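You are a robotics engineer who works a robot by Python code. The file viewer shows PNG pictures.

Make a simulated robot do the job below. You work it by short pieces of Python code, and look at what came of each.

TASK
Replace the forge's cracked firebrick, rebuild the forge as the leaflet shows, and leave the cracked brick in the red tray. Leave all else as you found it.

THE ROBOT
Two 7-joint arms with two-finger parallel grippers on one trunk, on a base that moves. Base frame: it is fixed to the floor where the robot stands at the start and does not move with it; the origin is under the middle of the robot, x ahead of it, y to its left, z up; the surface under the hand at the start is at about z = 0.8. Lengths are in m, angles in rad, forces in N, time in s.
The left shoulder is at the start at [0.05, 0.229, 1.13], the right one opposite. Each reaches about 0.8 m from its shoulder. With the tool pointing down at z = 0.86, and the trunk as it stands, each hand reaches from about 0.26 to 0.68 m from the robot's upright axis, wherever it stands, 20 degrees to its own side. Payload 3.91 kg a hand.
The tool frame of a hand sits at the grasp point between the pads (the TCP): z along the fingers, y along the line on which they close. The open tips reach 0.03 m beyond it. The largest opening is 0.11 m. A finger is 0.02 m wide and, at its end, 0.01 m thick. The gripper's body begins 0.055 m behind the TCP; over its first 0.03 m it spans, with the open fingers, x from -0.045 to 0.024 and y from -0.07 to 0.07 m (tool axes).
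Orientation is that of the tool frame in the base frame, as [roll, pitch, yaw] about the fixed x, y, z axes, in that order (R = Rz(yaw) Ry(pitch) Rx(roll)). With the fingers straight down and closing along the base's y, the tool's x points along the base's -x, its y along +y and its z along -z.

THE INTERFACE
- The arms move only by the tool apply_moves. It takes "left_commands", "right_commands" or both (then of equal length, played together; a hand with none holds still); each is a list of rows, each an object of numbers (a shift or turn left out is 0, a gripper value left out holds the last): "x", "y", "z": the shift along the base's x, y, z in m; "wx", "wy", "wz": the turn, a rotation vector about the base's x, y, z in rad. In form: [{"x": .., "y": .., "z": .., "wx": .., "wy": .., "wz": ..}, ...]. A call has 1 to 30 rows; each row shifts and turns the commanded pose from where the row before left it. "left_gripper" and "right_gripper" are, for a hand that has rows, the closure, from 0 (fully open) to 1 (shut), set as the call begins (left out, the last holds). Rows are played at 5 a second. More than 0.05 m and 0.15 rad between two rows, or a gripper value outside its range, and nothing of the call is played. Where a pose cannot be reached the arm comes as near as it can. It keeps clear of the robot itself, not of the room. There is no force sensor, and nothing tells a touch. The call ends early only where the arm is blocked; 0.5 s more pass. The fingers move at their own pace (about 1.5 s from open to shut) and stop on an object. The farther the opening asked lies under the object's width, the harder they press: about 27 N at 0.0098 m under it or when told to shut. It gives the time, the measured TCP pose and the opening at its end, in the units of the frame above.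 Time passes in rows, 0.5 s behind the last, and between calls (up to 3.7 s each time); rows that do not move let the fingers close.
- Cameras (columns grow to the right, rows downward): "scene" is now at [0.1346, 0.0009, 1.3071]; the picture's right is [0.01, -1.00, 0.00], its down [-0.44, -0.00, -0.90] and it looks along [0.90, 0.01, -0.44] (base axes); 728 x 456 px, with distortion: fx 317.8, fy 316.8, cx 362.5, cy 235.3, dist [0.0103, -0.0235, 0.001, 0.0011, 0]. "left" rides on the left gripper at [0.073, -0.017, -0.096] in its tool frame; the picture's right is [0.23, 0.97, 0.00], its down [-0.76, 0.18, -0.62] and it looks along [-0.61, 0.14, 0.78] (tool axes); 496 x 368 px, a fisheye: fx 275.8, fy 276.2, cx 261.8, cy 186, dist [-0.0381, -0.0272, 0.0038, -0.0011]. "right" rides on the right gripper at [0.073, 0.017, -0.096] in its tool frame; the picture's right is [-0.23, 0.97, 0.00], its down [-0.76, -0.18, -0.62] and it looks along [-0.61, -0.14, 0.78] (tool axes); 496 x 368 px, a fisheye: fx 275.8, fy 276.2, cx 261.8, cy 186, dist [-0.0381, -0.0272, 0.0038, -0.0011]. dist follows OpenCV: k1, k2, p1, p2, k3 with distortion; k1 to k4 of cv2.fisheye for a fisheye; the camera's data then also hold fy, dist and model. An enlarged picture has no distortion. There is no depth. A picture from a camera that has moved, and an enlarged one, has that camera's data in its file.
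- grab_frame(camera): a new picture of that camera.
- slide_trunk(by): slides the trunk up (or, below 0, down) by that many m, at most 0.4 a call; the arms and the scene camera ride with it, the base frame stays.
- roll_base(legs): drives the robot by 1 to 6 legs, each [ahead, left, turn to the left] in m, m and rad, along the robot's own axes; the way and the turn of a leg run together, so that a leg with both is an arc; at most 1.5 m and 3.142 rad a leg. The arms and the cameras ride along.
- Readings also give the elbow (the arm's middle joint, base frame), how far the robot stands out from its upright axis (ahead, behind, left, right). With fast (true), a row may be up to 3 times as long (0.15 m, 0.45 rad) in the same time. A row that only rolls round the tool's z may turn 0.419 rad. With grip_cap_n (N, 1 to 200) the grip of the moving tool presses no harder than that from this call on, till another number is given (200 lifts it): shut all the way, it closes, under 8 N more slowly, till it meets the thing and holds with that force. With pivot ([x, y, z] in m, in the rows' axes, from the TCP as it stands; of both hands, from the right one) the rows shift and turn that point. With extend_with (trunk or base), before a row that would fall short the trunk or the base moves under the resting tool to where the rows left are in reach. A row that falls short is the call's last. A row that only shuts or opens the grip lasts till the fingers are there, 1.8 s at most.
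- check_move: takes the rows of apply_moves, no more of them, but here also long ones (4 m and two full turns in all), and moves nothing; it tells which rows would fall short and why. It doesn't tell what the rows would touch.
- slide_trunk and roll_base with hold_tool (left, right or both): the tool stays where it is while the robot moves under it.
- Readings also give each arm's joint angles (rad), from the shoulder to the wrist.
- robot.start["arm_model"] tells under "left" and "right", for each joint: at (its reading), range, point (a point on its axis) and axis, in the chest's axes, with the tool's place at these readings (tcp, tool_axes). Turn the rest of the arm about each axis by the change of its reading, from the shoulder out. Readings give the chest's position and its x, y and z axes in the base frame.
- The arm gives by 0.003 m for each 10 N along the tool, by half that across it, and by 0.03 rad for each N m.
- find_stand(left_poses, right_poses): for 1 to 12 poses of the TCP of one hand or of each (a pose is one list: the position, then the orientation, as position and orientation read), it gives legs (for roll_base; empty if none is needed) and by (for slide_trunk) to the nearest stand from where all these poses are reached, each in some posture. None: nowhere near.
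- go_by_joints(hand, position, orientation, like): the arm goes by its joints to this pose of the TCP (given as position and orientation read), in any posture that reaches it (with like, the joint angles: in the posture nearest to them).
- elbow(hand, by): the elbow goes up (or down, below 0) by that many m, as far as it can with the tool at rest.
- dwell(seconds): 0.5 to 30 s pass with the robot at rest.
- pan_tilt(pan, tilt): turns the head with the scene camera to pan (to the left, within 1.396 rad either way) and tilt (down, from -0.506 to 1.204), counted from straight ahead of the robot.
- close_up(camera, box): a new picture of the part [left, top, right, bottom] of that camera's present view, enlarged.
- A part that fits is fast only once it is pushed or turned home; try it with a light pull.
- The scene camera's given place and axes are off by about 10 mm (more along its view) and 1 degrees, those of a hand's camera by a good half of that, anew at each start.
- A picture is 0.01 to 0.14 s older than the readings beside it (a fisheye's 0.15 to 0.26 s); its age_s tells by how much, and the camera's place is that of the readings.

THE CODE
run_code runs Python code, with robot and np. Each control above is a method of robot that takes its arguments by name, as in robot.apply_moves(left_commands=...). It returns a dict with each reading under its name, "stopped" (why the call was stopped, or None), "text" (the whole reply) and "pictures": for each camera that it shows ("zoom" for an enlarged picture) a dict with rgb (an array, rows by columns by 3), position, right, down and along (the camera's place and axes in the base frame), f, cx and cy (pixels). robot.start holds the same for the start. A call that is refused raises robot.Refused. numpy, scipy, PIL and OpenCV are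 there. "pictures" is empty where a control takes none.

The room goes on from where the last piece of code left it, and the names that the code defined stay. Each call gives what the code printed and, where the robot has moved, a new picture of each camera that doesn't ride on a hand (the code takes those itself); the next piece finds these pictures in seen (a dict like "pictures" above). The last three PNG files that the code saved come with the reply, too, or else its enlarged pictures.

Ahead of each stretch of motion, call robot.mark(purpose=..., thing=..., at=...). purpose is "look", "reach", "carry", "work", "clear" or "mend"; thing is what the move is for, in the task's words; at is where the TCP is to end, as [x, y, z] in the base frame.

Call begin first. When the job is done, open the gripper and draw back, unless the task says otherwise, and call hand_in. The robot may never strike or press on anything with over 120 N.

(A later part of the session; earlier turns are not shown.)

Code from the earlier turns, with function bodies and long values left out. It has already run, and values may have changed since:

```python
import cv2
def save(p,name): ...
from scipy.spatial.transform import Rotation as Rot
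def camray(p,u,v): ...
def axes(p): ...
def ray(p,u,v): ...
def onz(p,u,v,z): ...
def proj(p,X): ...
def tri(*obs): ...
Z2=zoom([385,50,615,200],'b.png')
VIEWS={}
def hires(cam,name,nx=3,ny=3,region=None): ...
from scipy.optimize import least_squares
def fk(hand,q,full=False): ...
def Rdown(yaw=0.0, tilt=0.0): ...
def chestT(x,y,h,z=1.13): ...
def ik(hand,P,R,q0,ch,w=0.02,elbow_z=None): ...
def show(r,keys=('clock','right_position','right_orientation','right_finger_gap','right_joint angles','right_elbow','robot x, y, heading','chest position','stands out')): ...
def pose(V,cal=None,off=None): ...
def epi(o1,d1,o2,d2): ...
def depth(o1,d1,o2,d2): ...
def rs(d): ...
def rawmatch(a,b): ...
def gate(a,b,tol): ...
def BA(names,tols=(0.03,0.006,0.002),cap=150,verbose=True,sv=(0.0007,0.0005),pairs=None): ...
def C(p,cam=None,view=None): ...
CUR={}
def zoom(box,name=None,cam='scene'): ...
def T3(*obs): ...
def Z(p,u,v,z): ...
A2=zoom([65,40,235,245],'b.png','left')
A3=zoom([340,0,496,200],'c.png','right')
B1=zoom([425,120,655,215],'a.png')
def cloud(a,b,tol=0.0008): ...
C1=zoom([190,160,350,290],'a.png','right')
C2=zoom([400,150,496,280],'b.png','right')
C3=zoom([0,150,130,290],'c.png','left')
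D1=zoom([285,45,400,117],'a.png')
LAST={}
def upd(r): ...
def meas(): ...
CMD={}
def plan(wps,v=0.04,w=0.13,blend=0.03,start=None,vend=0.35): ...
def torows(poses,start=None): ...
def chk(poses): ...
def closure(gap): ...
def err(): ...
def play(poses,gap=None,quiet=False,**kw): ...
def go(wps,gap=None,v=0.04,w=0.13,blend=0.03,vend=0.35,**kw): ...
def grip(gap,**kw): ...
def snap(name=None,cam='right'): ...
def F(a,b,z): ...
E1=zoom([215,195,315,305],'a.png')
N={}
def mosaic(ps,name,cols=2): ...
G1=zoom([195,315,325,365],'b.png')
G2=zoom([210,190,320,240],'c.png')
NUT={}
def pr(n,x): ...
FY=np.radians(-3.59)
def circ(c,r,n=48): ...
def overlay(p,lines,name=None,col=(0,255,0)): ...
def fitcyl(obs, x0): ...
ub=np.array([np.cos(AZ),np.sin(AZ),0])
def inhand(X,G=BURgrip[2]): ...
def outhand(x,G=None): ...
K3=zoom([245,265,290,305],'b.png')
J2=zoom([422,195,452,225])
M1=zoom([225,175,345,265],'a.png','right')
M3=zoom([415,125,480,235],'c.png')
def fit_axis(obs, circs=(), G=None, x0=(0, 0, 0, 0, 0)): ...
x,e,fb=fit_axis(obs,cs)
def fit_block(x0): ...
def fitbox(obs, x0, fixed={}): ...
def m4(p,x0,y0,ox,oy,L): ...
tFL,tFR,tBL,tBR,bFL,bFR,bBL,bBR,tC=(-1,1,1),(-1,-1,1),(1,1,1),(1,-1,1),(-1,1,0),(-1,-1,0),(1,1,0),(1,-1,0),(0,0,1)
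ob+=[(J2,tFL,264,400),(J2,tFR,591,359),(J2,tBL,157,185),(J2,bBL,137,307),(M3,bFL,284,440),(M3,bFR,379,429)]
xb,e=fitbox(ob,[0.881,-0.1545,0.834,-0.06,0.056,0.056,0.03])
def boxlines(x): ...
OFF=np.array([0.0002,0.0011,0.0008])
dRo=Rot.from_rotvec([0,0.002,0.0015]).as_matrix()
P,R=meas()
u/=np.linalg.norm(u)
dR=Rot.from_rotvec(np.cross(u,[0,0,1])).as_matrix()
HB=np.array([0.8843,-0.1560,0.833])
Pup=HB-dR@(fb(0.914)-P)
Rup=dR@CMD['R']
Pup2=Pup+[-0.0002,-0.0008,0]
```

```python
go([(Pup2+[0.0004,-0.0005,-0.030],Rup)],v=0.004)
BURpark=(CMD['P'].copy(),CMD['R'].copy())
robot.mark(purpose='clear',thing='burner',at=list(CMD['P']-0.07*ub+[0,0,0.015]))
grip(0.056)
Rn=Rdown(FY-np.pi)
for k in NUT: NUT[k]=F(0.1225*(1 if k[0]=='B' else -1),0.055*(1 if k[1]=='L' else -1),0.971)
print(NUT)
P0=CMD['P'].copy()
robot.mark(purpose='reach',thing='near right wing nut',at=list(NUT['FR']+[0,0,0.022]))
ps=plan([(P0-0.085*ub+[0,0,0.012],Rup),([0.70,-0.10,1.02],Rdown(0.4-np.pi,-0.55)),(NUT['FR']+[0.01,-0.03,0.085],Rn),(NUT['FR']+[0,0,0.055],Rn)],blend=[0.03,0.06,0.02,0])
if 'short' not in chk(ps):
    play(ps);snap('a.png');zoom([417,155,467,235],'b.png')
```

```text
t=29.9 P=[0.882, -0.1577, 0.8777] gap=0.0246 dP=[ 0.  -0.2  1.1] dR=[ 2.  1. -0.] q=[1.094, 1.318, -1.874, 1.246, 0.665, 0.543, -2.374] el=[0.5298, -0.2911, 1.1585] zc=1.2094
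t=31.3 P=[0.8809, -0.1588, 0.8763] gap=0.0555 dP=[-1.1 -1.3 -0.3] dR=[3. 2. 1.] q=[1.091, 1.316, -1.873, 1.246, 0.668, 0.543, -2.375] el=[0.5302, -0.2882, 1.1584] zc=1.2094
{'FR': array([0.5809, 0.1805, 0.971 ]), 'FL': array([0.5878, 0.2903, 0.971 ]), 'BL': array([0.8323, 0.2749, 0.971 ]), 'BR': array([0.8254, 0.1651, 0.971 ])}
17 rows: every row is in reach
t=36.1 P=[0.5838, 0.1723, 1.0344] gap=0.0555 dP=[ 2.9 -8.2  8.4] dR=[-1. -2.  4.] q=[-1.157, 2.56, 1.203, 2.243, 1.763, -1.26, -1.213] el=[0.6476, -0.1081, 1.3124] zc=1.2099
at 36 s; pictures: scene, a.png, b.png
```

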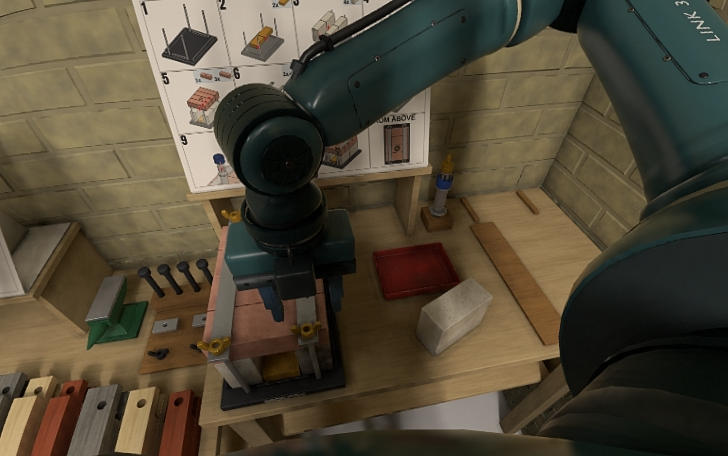

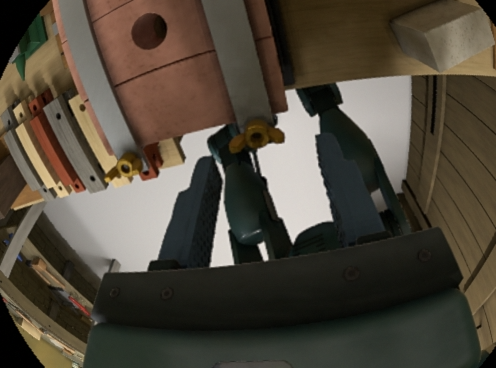

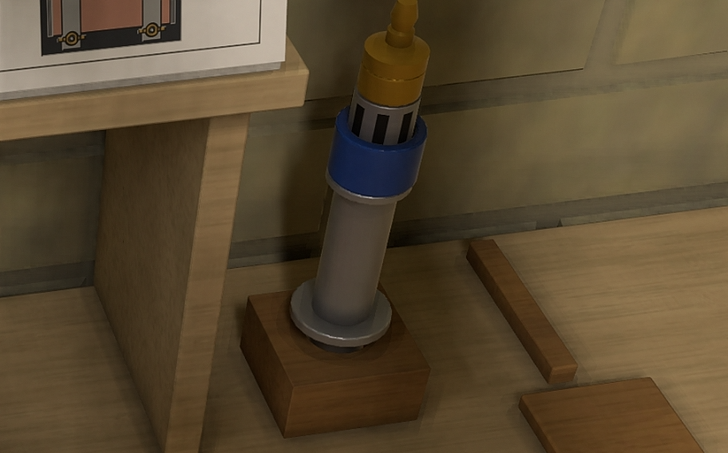

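```python
def chest(): return np.array(LAST['chest position']),np.array(LAST['chest axes']).T
def qnow(): return np.array(LAST['right_joint angles'])
c,Rc=chest();p,r=fk('right',qnow());print(c+Rc@p,meas()[0])
ch2=(c+[0,0,0.06],Rc)
GC=np.array([[x,y,z] for x in(-0.045,0.024) for y in(-0.07,0.07) for z in(-0.055,-0.11)]+[[0,y,0.03] for y in(-0.04,0.04)]+[[0.1,0.017,-0.1]])
def sweep(q0,q1,ch,n=9):
    for t in np.linspace(0,1,n):
        p,r,pts=fk('right',q0+(q1-q0)*t,True);G=(GC@r.T+p)@ch[1].T+ch[0]
        print(round(t,2),ch[0]+ch[1]@p,'minz',G[:,2].min().round(3),'maxx',G[:,0].max().round(3),'elbow',ch[0]+ch[1]@pts[3])
tgt=NUT['FR']+[0,0,0.115]
for q0 in([1.4,0.5,-1.4,2.0,-1.5,1.7,1.9],[1.4,0.5,-1.4,2.0,1.6,-1.7,-1.2]):
    q1,e1,e2,el=ik('right',tgt,Rn,np.array(q0),ch2,elbow_z=-0.04);print(q1,e1,e2,el);sweep(qnow(),q1,ch2)
```

```text
[0.5835 0.1724 1.0337] [0.5838 0.1723 1.0344]
[ 1.409   0.5916 -1.3859  2.2271 -1.6206  1.7268  1.9826] 0.0 0.0 [ 0.6635 -0.1051  1.2303]
0.0 [0.5835 0.1724 1.0937] minz 1.064 maxx 0.682 elbow [ 0.6478 -0.108   1.3716]
0.12 [0.7195 0.15   1.1486] minz 1.103 maxx 0.749 elbow [ 0.5931 -0.1911  1.4086]
0.25 [0.7866 0.1044 1.2298] minz 1.18 maxx 0.821 elbow [ 0.531  -0.2623  1.3982]
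0.38 [0.7824 0.0753 1.2811] minz 1.217 maxx 0.813 elbow [ 0.4856 -0.3095  1.346 ]
0.5 [0.731  0.0875 1.2864] minz 1.209 maxx 0.774 elbow [ 0.4745 -0.3244  1.2721]
0.62 [0.6522 0.1325 1.2549] minz 1.18 maxx 0.737 elbow [ 0.5019 -0.3045  1.204 ]
0.75 [0.5719 0.1753 1.1947] minz 1.141 maxx 0.691 elbow [ 0.5573 -0.2543  1.1672]
0.88 [0.5374 0.1886 1.1214] minz 1.081 maxx 0.672 elbow [ 0.6193 -0.1838  1.1762]
1.0 [0.5809 0.1805 1.086 ] minz 1.056 maxx 0.68 elbow [ 0.6635 -0.1051  1.2303]
[ 1.4086  0.5912 -1.3854  2.2267  1.521  -1.7274 -1.1589] 0.0 0.0 [ 0.6635 -0.105   1.2302]
0.0 [0.5835 0.1724 1.0937] minz 1.064 maxx 0.682 elbow [ 0.6478 -0.108   1.3716]
0.12 [0.6642 0.0665 1.1216] minz 1.09 maxx 0.734 elbow [ 0.5931 -0.1911  1.4086]
0.25 [ 0.6886 -0.0277  1.1381] minz 1.109 maxx 0.744 elbow [ 0.531  -0.2623  1.3981]
0.38 [ 0.6803 -0.0778  1.1234] minz 1.092 maxx 0.745 elbow [ 0.4856 -0.3096  1.346 ]
0.5 [ 0.6656 -0.0685  1.0911] minz 1.058 maxx 0.736 elbow [ 0.4745 -0.3244  1.272 ]
0.62 [ 0.6524 -0.0095  1.0674] minz 1.034 maxx 0.73 elbow [ 0.5019 -0.3044  1.2039]
0.75 [0.6337 0.0709 1.0655] minz 1.032 maxx 0.715 elbow [ 0.5573 -0.2543  1.1671]
0.88 [0.6055 0.1409 1.0768] minz 1.043 maxx 0.707 elbow [ 0.6193 -0.1837  1.1761]
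1.0 [0.5809 0.1805 1.086 ] minz 1.056 maxx 0.68 elbow [ 0.6635 -0.105   1.2302]
at 36 s; pictures: none, as the robot has not moved
```

```python
robot.mark(purpose='mend',thing='arm posture on the way to the near right wing nut',at=list(tgt))
r=upd(robot.slide_trunk(by=0.06));show(r)
def eul(R): return [float(a) for a in Rot.from_matrix(R).as_euler('xyz')]
try:
    r=upd(robot.go_by_joints(hand='right',position=[float(a) for a in tgt],orientation=eul(Rn),like=[1.409,0.5916,-1.3859,2.2271,-1.6206,1.7268,1.9826]));print(r['text'])
    CMD['P'],CMD['R']=tgt.copy(),Rn.copy();print(err())
except robot.Refused as e: print('refused',e)
```

```text
stopped: None | clock=37.4 ; position=[0.5828, 0.1724, 1.0924] ; orientation=[-3.14, -0.002, -0.057] ; finger_gap=0.0555 ; joint angles=[-1.162, 2.56, 1.203, 2.244, 1.759, -1.258, -1.211] ; elbow=[0.6507, -0.1061, 1.3729] ; robot x, y, heading=[0.2531, 0.1683, 0.301] ; chest position=[0.2496, 0.1699, 1.2701] ; stands out=[0.428, 0.295, 0.542, 0.45]
clock: 43.3
left_position: [0.5286, 0.5528, 1.2163]
left_orientation: [-3.141, 0.0, -2.84]
left_finger_gap: 0.1102
left_joint angles: [-0.415, 2.229, 0.606, 2.011, 2.152, -1.405, 0.723]
left_elbow: [0.2495, 0.6581, 1.4428]
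right_position: [0.5814, 0.1821, 1.0861]
right_orientation: [3.14, -0.002, -0.065]
right_finger_gap: 0.0555
right_joint angles: [1.395, 0.586, -1.372, 2.229, -1.627, 1.742, 1.988]
right_elbow: [0.6637, -0.1041, 1.2253]
trunk travel left (down, up): [-0.49, 0.013]
robot x, y, heading: [0.2531, 0.1683, 0.301]
stands out: [0.428, 0.295, 0.542, 0.446]
chest position: [0.2488, 0.1706, 1.2699]
chest axes: [[0.9551, 0.2964, -0.0001], [-0.2964, 0.9551, 0.0], [0.0, 0.0, 1.0]]
head pan, tilt: [-0.548, 0.798]
(array([0.5035, 1.6216, 0.1   ]), array([-1.717 , -1.8943, -2.3443]))
at 43 s; pictures: scene
```

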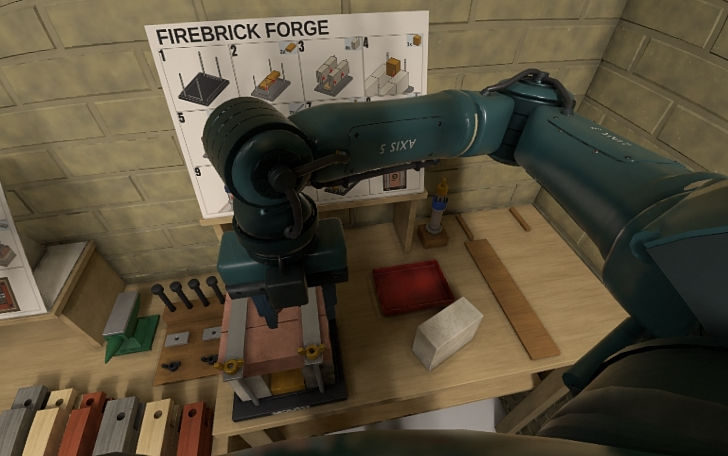

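```python
V=hires('right','R4',4,2,(40,0,496,200));CUR['right']='R4'
V=hires('scene','S6',3,2,(200,270,560,440));CUR['scene']='S6'
BA([n for n in VIEWS if n!='R3'],tols=(0.004,0.0015),verbose=False)
for a in VIEWS:
    if a!='R4': print(a,len(gate(a,'R4',0.0015)[2]),end='; ')
print()
O1=zoom([110,0,290,150],'a.png','right');O2=zoom([210,315,340,385],'b.png')
```

```text
scene [13.4139  2.871   5.7899 -6.0936  9.7587 16.2084] sd [0.8 0.8 0.9 0.5 0.7 0.8]
left [-7.3172 -0.525   8.7813 -0.5583  0.4128 -5.4844] sd [0.9 0.9 1.  0.7 0.7 0.8]
right [ -7.9205   2.4842  -2.0072  -3.1332  -5.0484 -11.864 ] sd [0.8 0.6 1.  0.4 0.5 0.8]
S1 9; L0 6; R0 2; S2 26; L1 34; R1 1; S3 6; R2 94; S4 4; R3 0; S5 0; S6 5;
at 43 s; pictures: a.png, b.png
```

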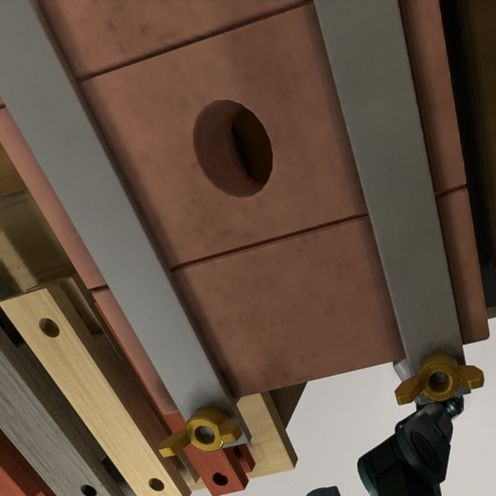

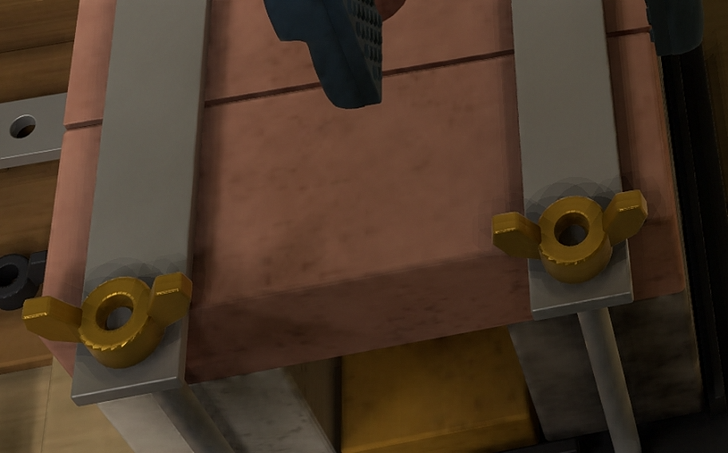

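```python
O3=zoom([235,110,280,155],None,'right');O4=zoom([135,110,180,155],None,'right');mosaic([O3,O4],'a.png')
pr('FR',T3((N['FR'],243,255),(G1,624,163),(A2,165,161),(A3,187,252),(O2,572,228),(O1,439,380)))
pr('FL',T3((N['FL'],752-496,261),(G1,116,252),(A2,358,213),(A3,345,217),(O2,115,310),(O1,203,433)))
pr('BL',T3((N['BL'],171,805-496),(C2,209,124),(E1,235,79),(A2,340,457)))
pr('BR',T3((N['BR'],752-496,776-496),(G2,579,167),(D1,603,281),(E1,500,48)))
pr('hole',T3((O1,233,148),(K3,354,230)))
pr('FR tips',T3((O1,396,392),(O2,492,226)));pr('',T3((O1,483,375),(O2,647,205)))
pr('joint12 left bar edge',T3((O1,172,269),(O2,205,103)))
pr('joint12 left end',T3((O1,91,289),(O2,64,128)))
pr('bar FL corner',T3((N['FL'],722-496,391),(G1,187,323),(O2,182,378)))
```

```text
FR [0.5809 0.1798 0.971 ] [0.0003, 0.0004, 0.001, 0.0, 0.0005, 0.0008]
FL [0.5876 0.2892 0.9708] [0.0005, 0.0004, 0.0013, 0.0005, 0.001, 0.0009]
BL [0.8308 0.2746 0.9707] [0.0013, 0.0009, 0.0008, 0.0013]
BR [0.8244 0.1645 0.971 ] [0.0002, 0.0002, 0.0004, 0.0005]
hole [0.6777 0.2286 0.9515] [0.0001, 0.0001]
FR tips [0.5839 0.1981 0.9766] [0.0005, 0.0005]
 [0.5802 0.1609 0.9758] [0.0, 0.0]
joint12 left bar edge [0.6501 0.272  0.9536] [0.0004, 0.0004]
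joint12 left end [0.6531 0.3093 0.9519] [0.0003, 0.0003]
bar FL corner [0.574  0.277  0.9591] [0.0007, 0.0001, 0.0008]
at 43 s; pictures: a.png
```

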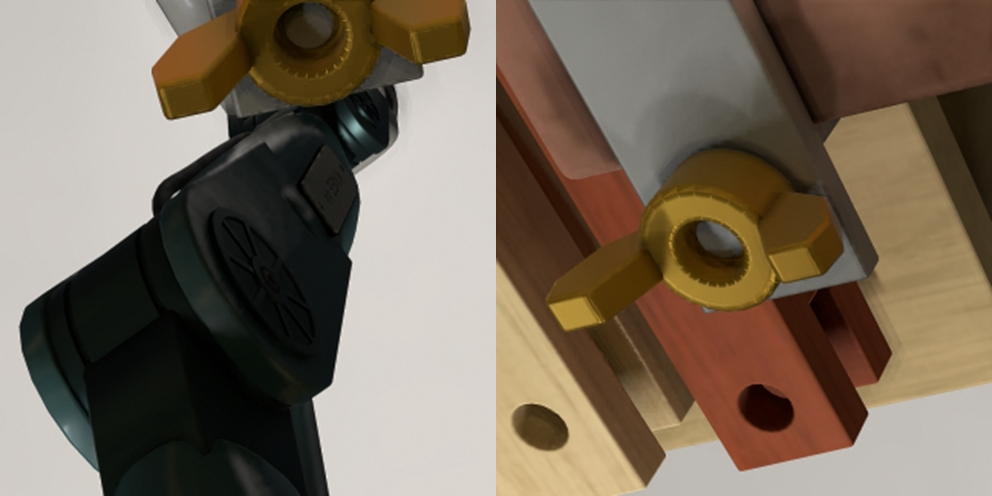

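```python
FY=np.radians(-3.52);FC=np.array([0.7059,0.2270,0])
for k in NUT: NUT[k]=F(0.122*(1 if k[0]=='B' else -1),0.055*(1 if k[1]=='L' else -1),0.971)
Rn=Rdown(FY-np.pi)
Pn=NUT['FR']+[0,0,0.023]
robot.mark(purpose='reach',thing='near right wing nut',at=list(Pn))
go([(Pn,Rn)],v=0.03)
grip(0.0)
Q0=zoom([200,110,340,230],None,'right')
robot.mark(purpose='work',thing='loosen near right wing nut',at=list(Pn))
def Rz(a): return Rot.from_euler('z',a).as_matrix()
go([(Pn,Rz(0.25)@Rn)],w=0.1)
Q1=zoom([200,110,340,230],None,'right');mosaic([Q0,Q1],'a.png');zoom([280,320,350,380],'b.png')
```

```text
t=44.9 P=[0.5801, 0.1802, 0.9936] gap=0.0555 dP=[-0.7  0.6 -0.4] dR=[-2.  0. -4.] q=[1.22, 0.602, -1.529, 2.187, -1.897, 1.609, 1.937] el=[0.65, -0.1113, 1.1786] zc=1.2699
t=45.9 P=[0.5805, 0.1787, 0.9931] gap=0.0365 dP=[-0.3 -0.9 -0.9] dR=[-4.  0. -2.] q=[1.22, 0.604, -1.529, 2.187, -1.895, 1.611, 1.936] el=[0.65, -0.1113, 1.1786] zc=1.2699
t=47.2 P=[0.5805, 0.179, 0.9932] gap=0.0365 dP=[-0.3 -0.6 -0.8] dR=[-3.  1. -6.] q=[1.239, 0.604, -1.548, 2.187, -1.888, 1.597, 1.693] el=[0.6525, -0.1112, 1.1842] zc=1.2699
at 47 s; pictures: scene, a.png, b.png
```

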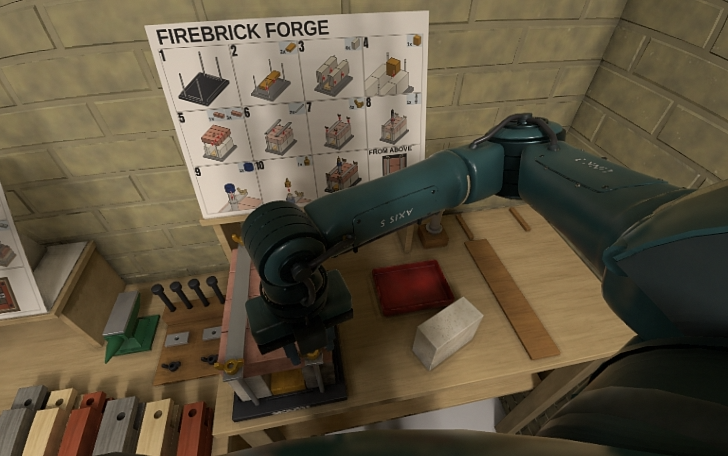

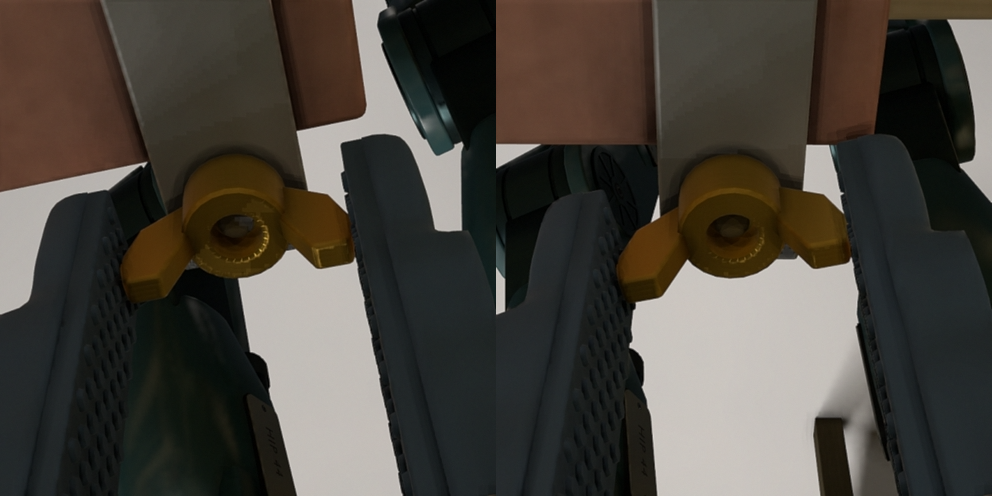

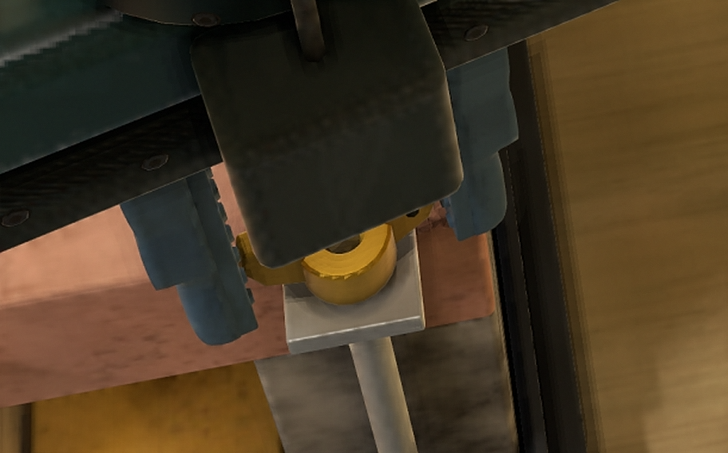

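```python
go([(Pn+[0,0,0.004],Rz(0.25)@Rn)],v=0.003)
Q2=zoom([200,110,340,230],None,'right');mosaic([Q1,Q2],'a.png');zoom([280,320,350,380],'b.png')
```

```text
t=48.0 P=[0.5805, 0.179, 0.9932] gap=0.0365 dP=[-0.3 -0.6 -4.8] dR=[-3.  1. -5.] q=[1.241, 0.604, -1.546, 2.189, -1.888, 1.597, 1.693] el=[0.6525, -0.1112, 1.1842] zc=1.2697
at 48 s; pictures: scene, a.png, b.png
```

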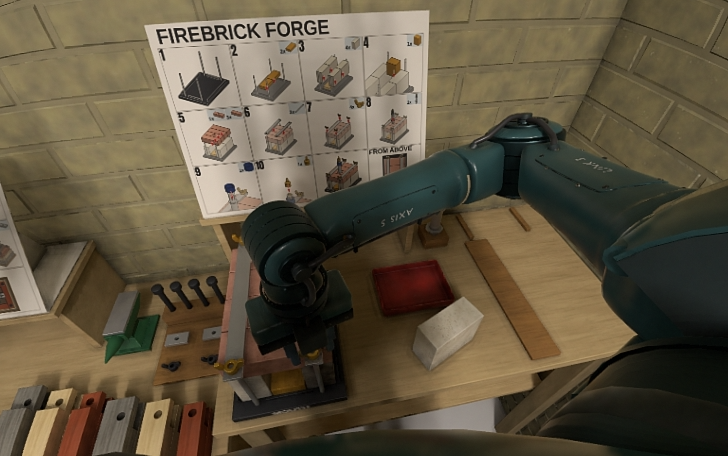

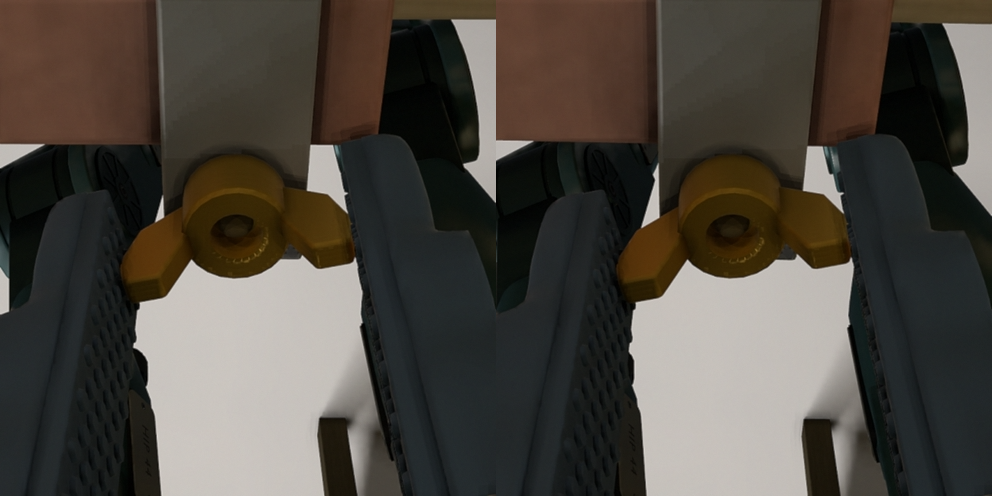

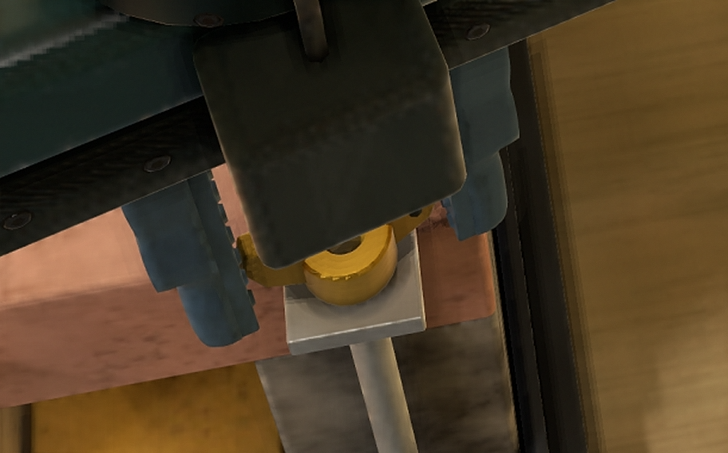

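```python
for a in (0.9,1.7):
    go([(Pn+[0,0,0.003],Rz(a)@Rn)],w=0.2)
    if meas()[0][2]>Pn[2]+0.0017: break
Q3=zoom([200,110,340,230],None,'right');mosaic([Q2,Q3],'a.png');zoom([280,320,350,380],'b.png')
```

```text
t=49.5 P=[0.5801, 0.1802, 0.9937] gap=0.0365 dP=[-0.7  0.6 -3.3] dR=[-2.  1.  1.] q=[1.297, 0.602, -1.609, 2.185, -1.866, 1.548, 1.054] el=[0.6573, -0.1116, 1.2006] zc=1.2699
t=51.2 P=[0.58, 0.1801, 0.9946] gap=0.0365 dP=[-0.8  0.5 -2.4] dR=[ 4. -2.  6.] q=[1.365, 0.6, -1.679, 2.19, -1.841, 1.487, 0.267] el=[0.6613, -0.11, 1.2152] zc=1.2697
at 51 s; pictures: scene, a.png, b.png
```

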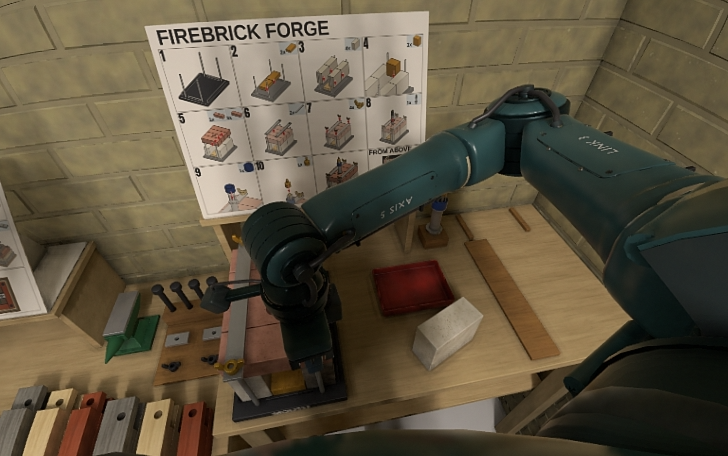

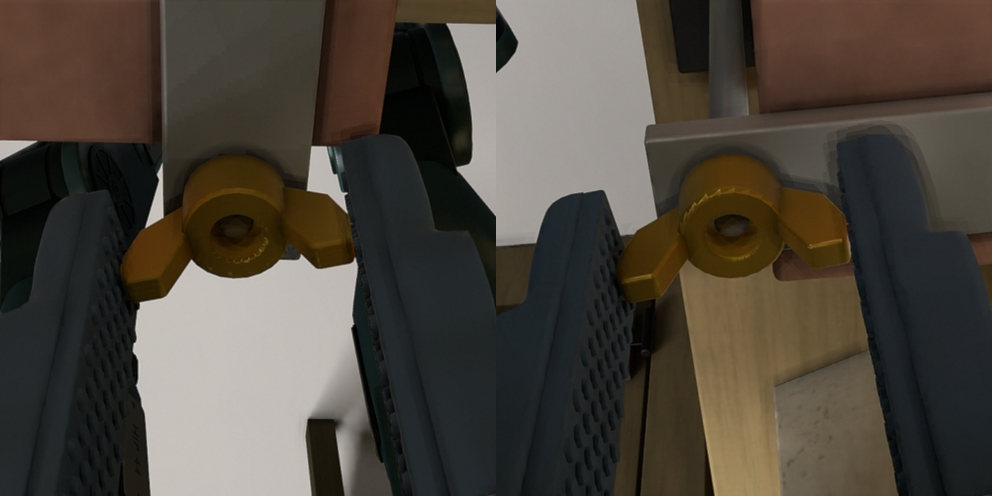

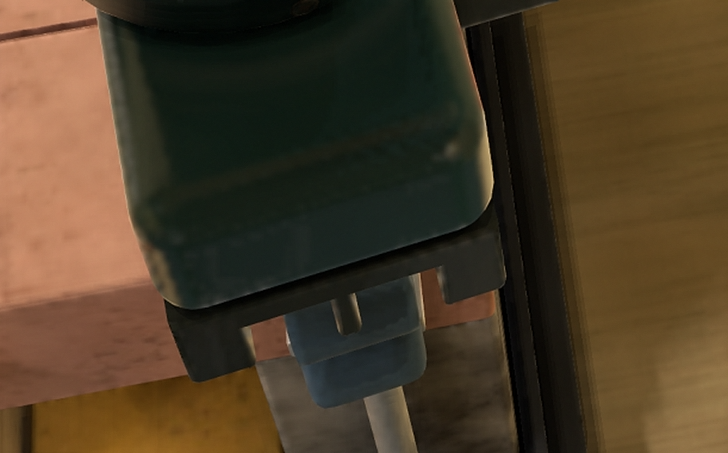

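```python
def crop(p,x0,y0,w,h,k): return dict(rgb=cv2.resize((np.clip(np.asarray(p['rgb'])[y0:y0+h,x0:x0+w].astype(float)/255*2.2,0,1)**0.8*255).astype(np.uint8),None,fx=k,fy=k,interpolation=cv2.INTER_CUBIC))
mosaic([crop(q,170,140,130,145,4) for q in(Q0,Q1,Q2,Q3)],'a.png')
Q3z=zoom([245,145,290,190],'b.png','right')
```

```text
at 51 s; pictures: a.png, b.png
```

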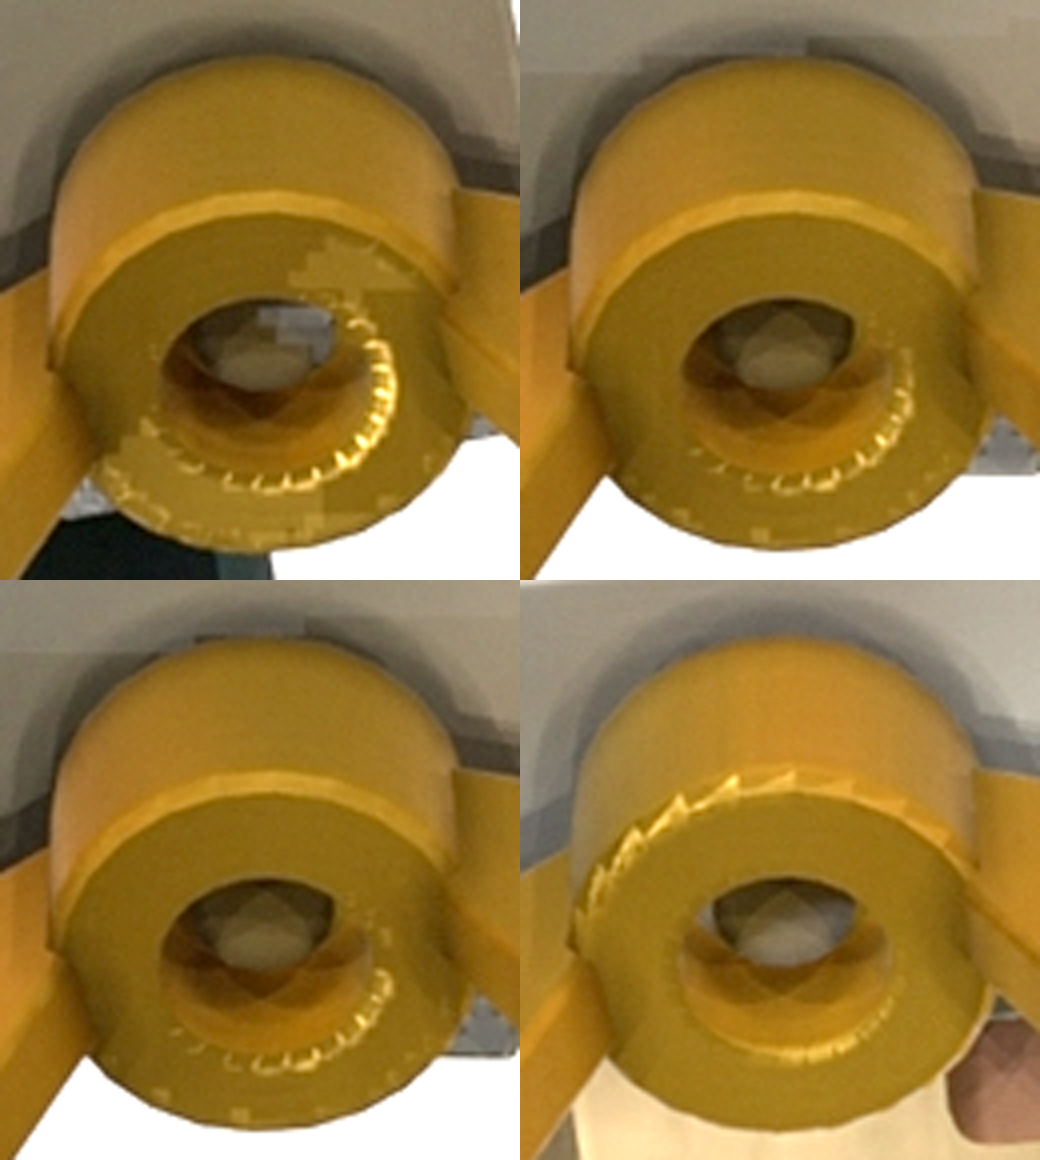

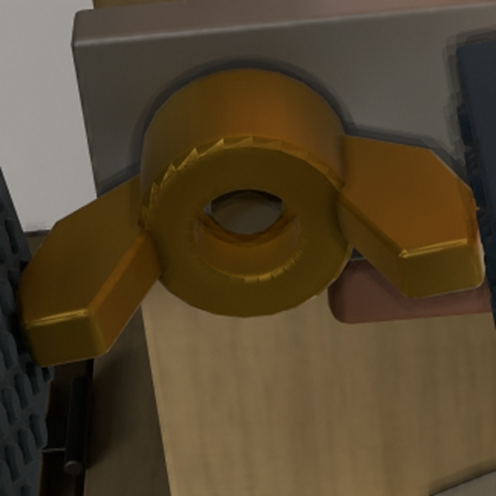

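```python
go([(Pn+[0,0,0.0035],Rz(3.2)@Rn)],w=0.3)
Q4=zoom([200,110,340,230],None,'right')
if meas()[0][2]<Pn[2]+0.0025:
    go([(Pn+[0,0,0.004],Rz(4.7)@Rn)],w=0.3)
Q5=zoom([200,110,340,230],None,'right')
mosaic([crop(q,170,140,130,145,4) for q in(Q2,Q3,Q4,Q5)],'a.png');mosaic([Q4,Q5],'b.png')
```

```text
t=52.9 P=[0.5785, 0.1802, 0.9939] gap=0.0365 dP=[-2.3  0.6 -3.6] dR=[-2. 10.  4.] q=[1.47, 0.586, -1.782, 2.185, -1.785, 1.401, -1.216] el=[0.6643, -0.1025, 1.2387] zc=1.2703
t=54.5 P=[0.5797, 0.1791, 0.9957] gap=0.0365 dP=[-1.1 -0.5 -2.3] dR=[-4.  5. -1.] q=[1.555, 0.571, -1.869, 2.189, -1.759, 1.332, -2.693] el=[0.6684, -0.0983, 1.263] zc=1.2712
at 55 s; pictures: scene, a.png, b.png
```

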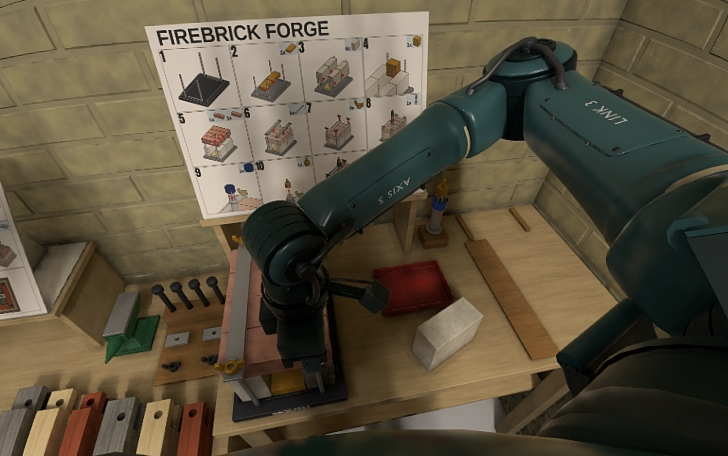

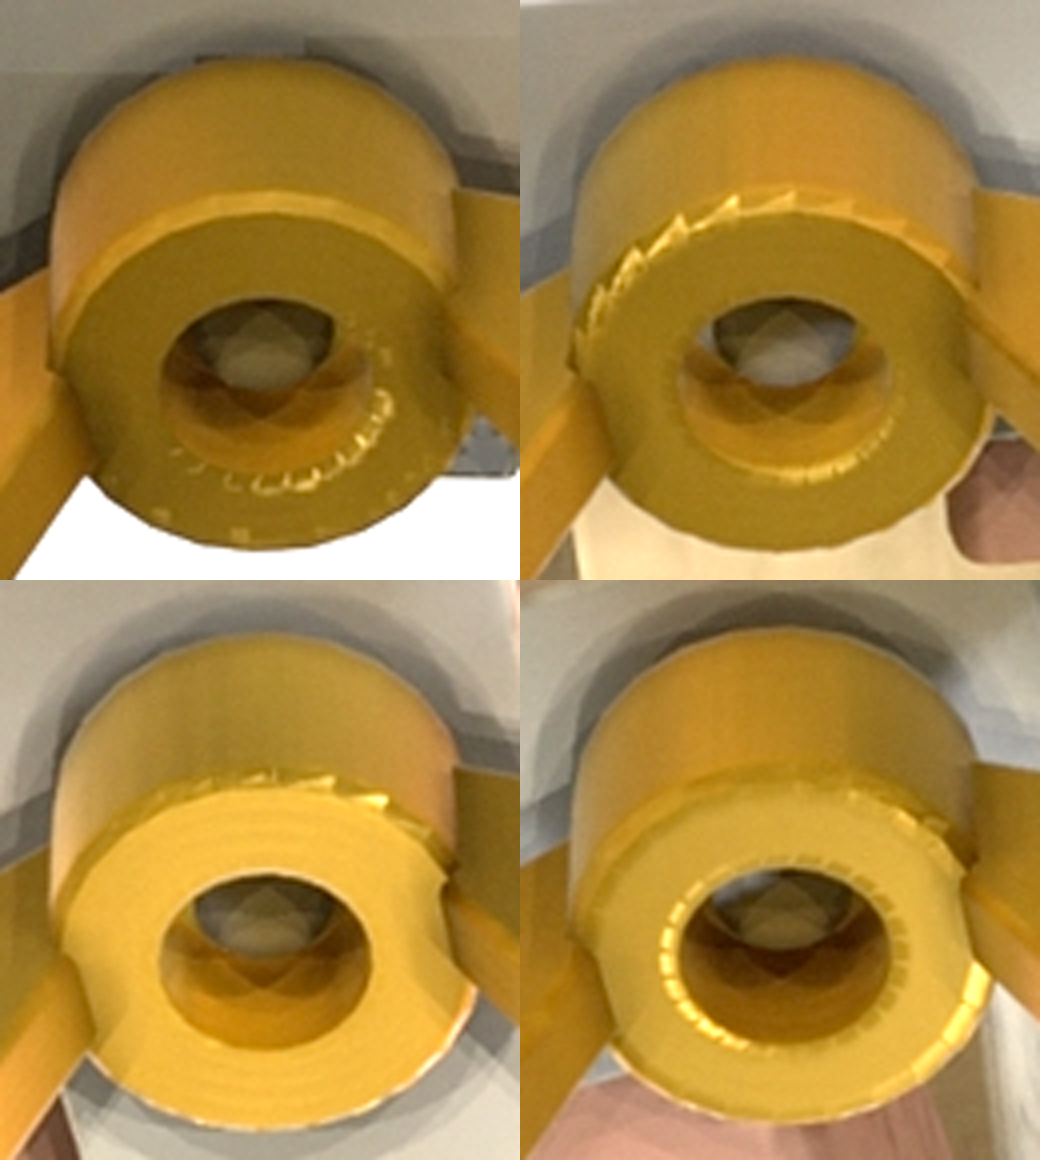

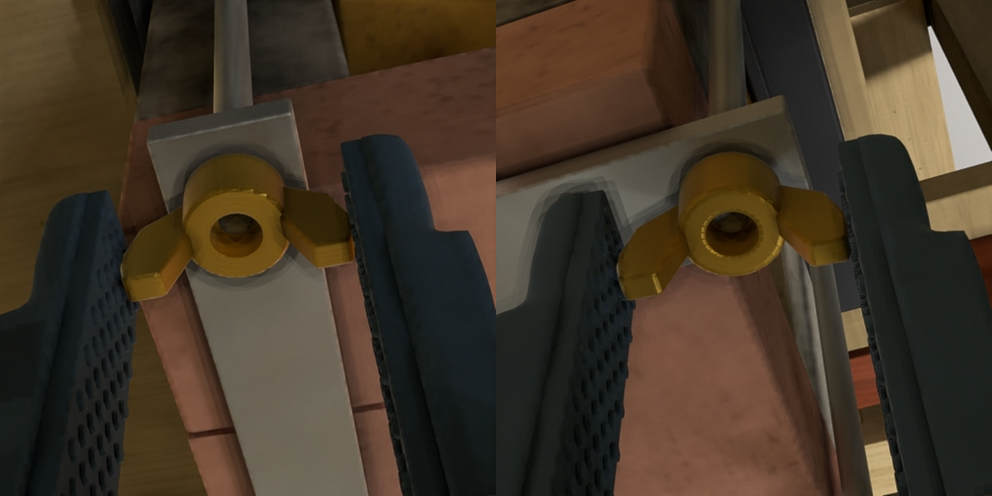

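```python
r=upd(robot.dwell(seconds=4));print(err())
Q6=zoom([200,110,340,230],None,'right')
mosaic([crop(q,170,140,130,145,4) for q in(Q5,Q6)],'a.png')
```

```text
(array([-1.0533, -0.4942, -2.3   ]), array([-6.7152,  4.1004, -0.3917]))
at 59 s; pictures: scene, a.png
```

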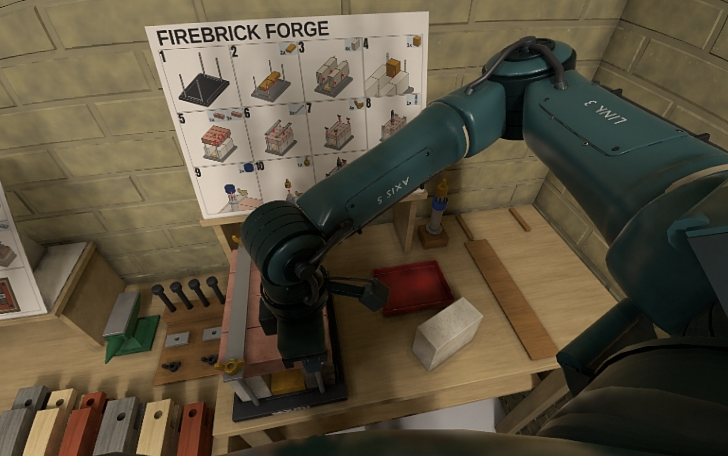

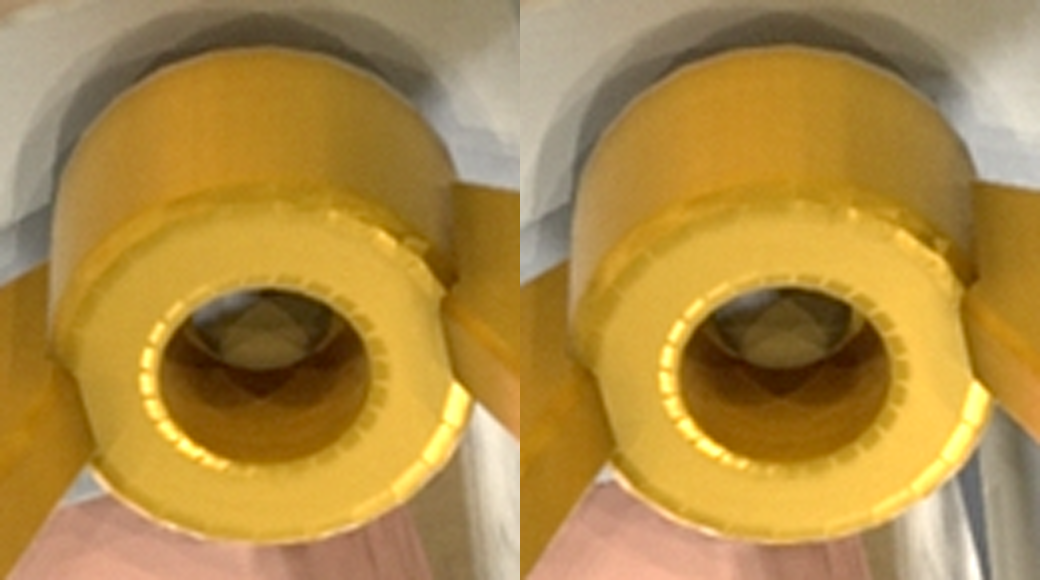

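```python
def spin(P,a0,a1,R0,z0=0,z1=None,step=0.4,gap=None,lead=0,**kw):
    n=int(np.ceil(abs(a1-a0)/step));z1=z0 if z1 is None else z1
    ps=[(P+[0,0,z0],Rz(a0)@R0)]*lead+[(P+[0,0,z0+(z1-z0)*k/n],Rz(a0+(a1-a0)*k/n)@R0) for k in range(1,n+1)]
    return play(ps,gap,**kw)
Pn=Pn+[-0.0002,0,0]
play([(Pn+[0,0,0.0005],Rz(4.7)@Rn)],gap=0.05)
turned=4.7
try:
    spin(Pn,4.7,4.7-1.5*np.pi,Rn,0.0005,step=0.38)
except robot.Refused as e: print(e)
Q7=zoom([200,110,340,230],'a.png','right')
```

```text
t=59.2 P=[0.5814, 0.1812, 0.9937] gap=0.0506 dP=[ 0.8  1.6 -0.8] dR=[4. 1. 2.] q=[1.552, 0.571, -1.869, 2.183, -1.765, 1.325, -2.698] el=[0.6657, -0.0988, 1.2603] zc=1.2713
t=62.3 P=[0.5805, 0.1801, 0.9946] gap=0.0506 dP=[-0.1  0.5  0.1] dR=[ 1.  1. -7.] q=[1.215, 0.607, -1.524, 2.189, -1.901, 1.607, 1.95] el=[0.6501, -0.1136, 1.181] zc=1.2711
at 62 s; pictures: scene, a.png
```

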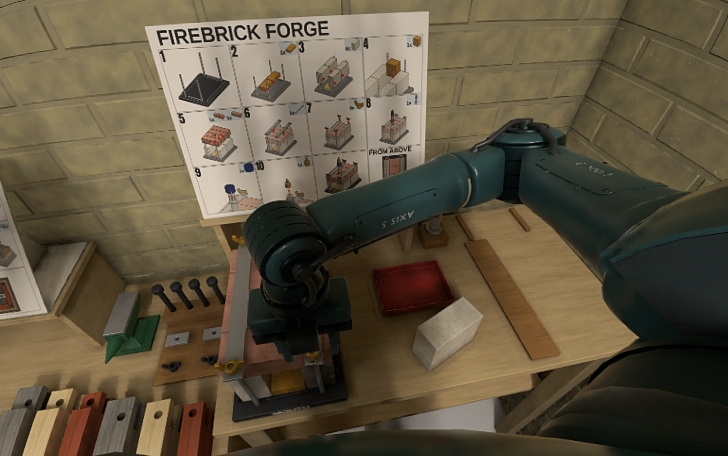

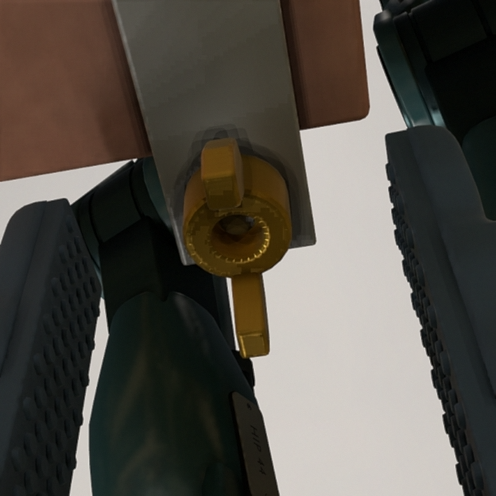

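```python
a=4.7-1.5*np.pi;PnA=Pn+[0,0,-0.0015]
play([(PnA,Rz(a)@Rn)]*3,gap=0.0)
Q8=zoom([200,110,340,230],None,'right');Qs=[Q8]
for k in range(3):
    spin(PnA,a,a+np.pi/2,Rn,0.003+0.0003*k,0.0035+0.0003*k);a+=np.pi/2;turned+=np.pi/2
    Qs.append(zoom([200,110,340,230],None,'right'))
    if err()[0][2]>-1.2: break
print(turned,a)
mosaic(Qs,'a.png');mosaic([crop(q,170,140,130,145,4) for q in Qs],'b.png')
```

```text
t=62.9 P=[0.5804, 0.1792, 0.9924] gap=0.0177 dP=[-0.2 -0.4 -0.1] dR=[ 1.  1. -0.] q=[1.211, 0.607, -1.527, 2.187, -1.904, 1.604, 1.941] el=[0.6503, -0.1135, 1.1765] zc=1.271
Traceback (most recent call last):
  File "code53", line 6, in <module>
    spin(PnA,a,a+np.pi/2,Rn,0.003+0.0003*k,0.0035+0.0003*k);a+=np.pi/2;turned+=np.pi/2
    ~~~~^^^^^^^^^^^^^^^^^^^^^^^^^^^^^^^^^^^^^^^^^^^^^^^^^^^
  File "code52", line 5, in spin
    return play(ps,gap,**kw)
  File "code25", line 48, in play
    r=upd(robot.apply_moves(**a))
          ~~~~~~~~~~~~~~~~~^^^^^
Refused: row 1 steps farther than a row can; nothing moved
at 63 s; pictures: scene, 273_zoom.png
```

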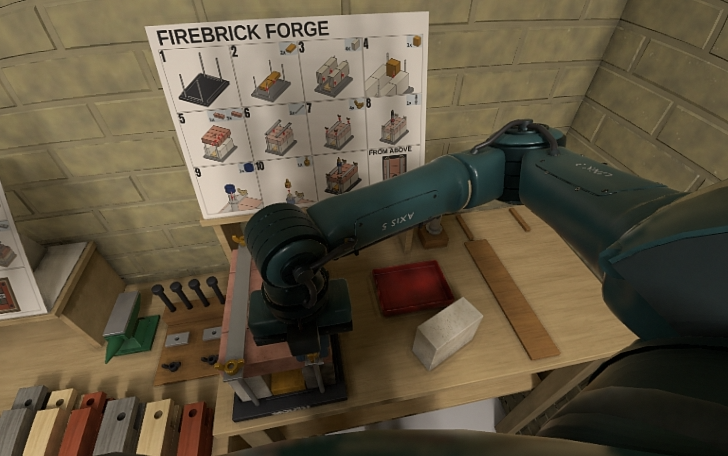

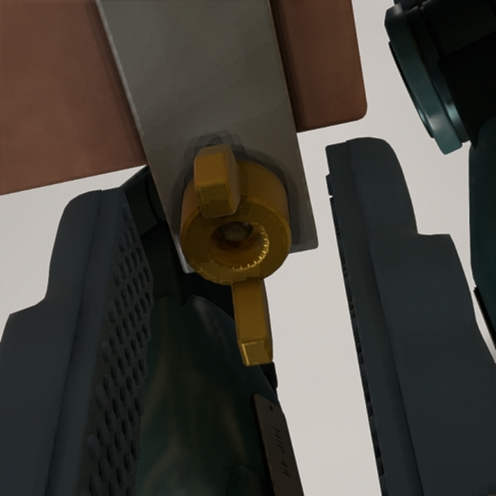

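```python
def spin(P,a0,a1,R0,z=0,step=0.4,gap=None,lead=1,**kw):
    n=int(np.ceil(abs(a1-a0)/step))
    if np.linalg.norm(P+[0,0,z]-CMD['P'])>1e-6: lead=max(lead,1)
    ps=[(P+[0,0,z],Rz(a0)@R0)]*lead+[(P+[0,0,z],Rz(a0+(a1-a0)*k/n)@R0) for k in range(1,n+1)]
    return play(ps,gap,**kw)
Qs=[Q8]
for k in range(3):
    spin(PnA,a,a+np.pi/2,Rn,0.004,lead=0);a+=np.pi/2;turned+=np.pi/2
    Qs.append(zoom([200,110,340,230],None,'right'))
    if err()[0][2]>-1.2: break
print(turned,a)
mosaic(Qs,'a.png');mosaic([crop(q,170,140,130,145,4) for q in Qs],'b.png')
```

```text
t=64.3 P=[0.58, 0.1792, 0.9925] gap=0.0171 dP=[-0.6 -0.4 -4. ] dR=[-2.  5.  3.] q=[1.346, 0.6, -1.66, 2.185, -1.843, 1.501, 0.403] el=[0.6586, -0.1092, 1.2079] zc=1.27
t=65.6 P=[0.5793, 0.1796, 0.9932] gap=0.0171 dP=[-1.3  0.  -3.3] dR=[2. 5. 3.] q=[1.454, 0.592, -1.777, 2.187, -1.803, 1.405, -1.147] el=[0.6656, -0.1047, 1.2381] zc=1.2709
t=67.0 P=[0.5797, 0.1792, 0.9936] gap=0.0171 dP=[-0.9 -0.4 -2.9] dR=[-2.  6.  3.] q=[1.567, 0.569, -1.873, 2.19, -1.749, 1.326, -2.7] el=[0.6663, -0.0979, 1.2592] zc=1.2679
9.41238898038469 4.7
at 67 s; pictures: scene, a.png, b.png
```

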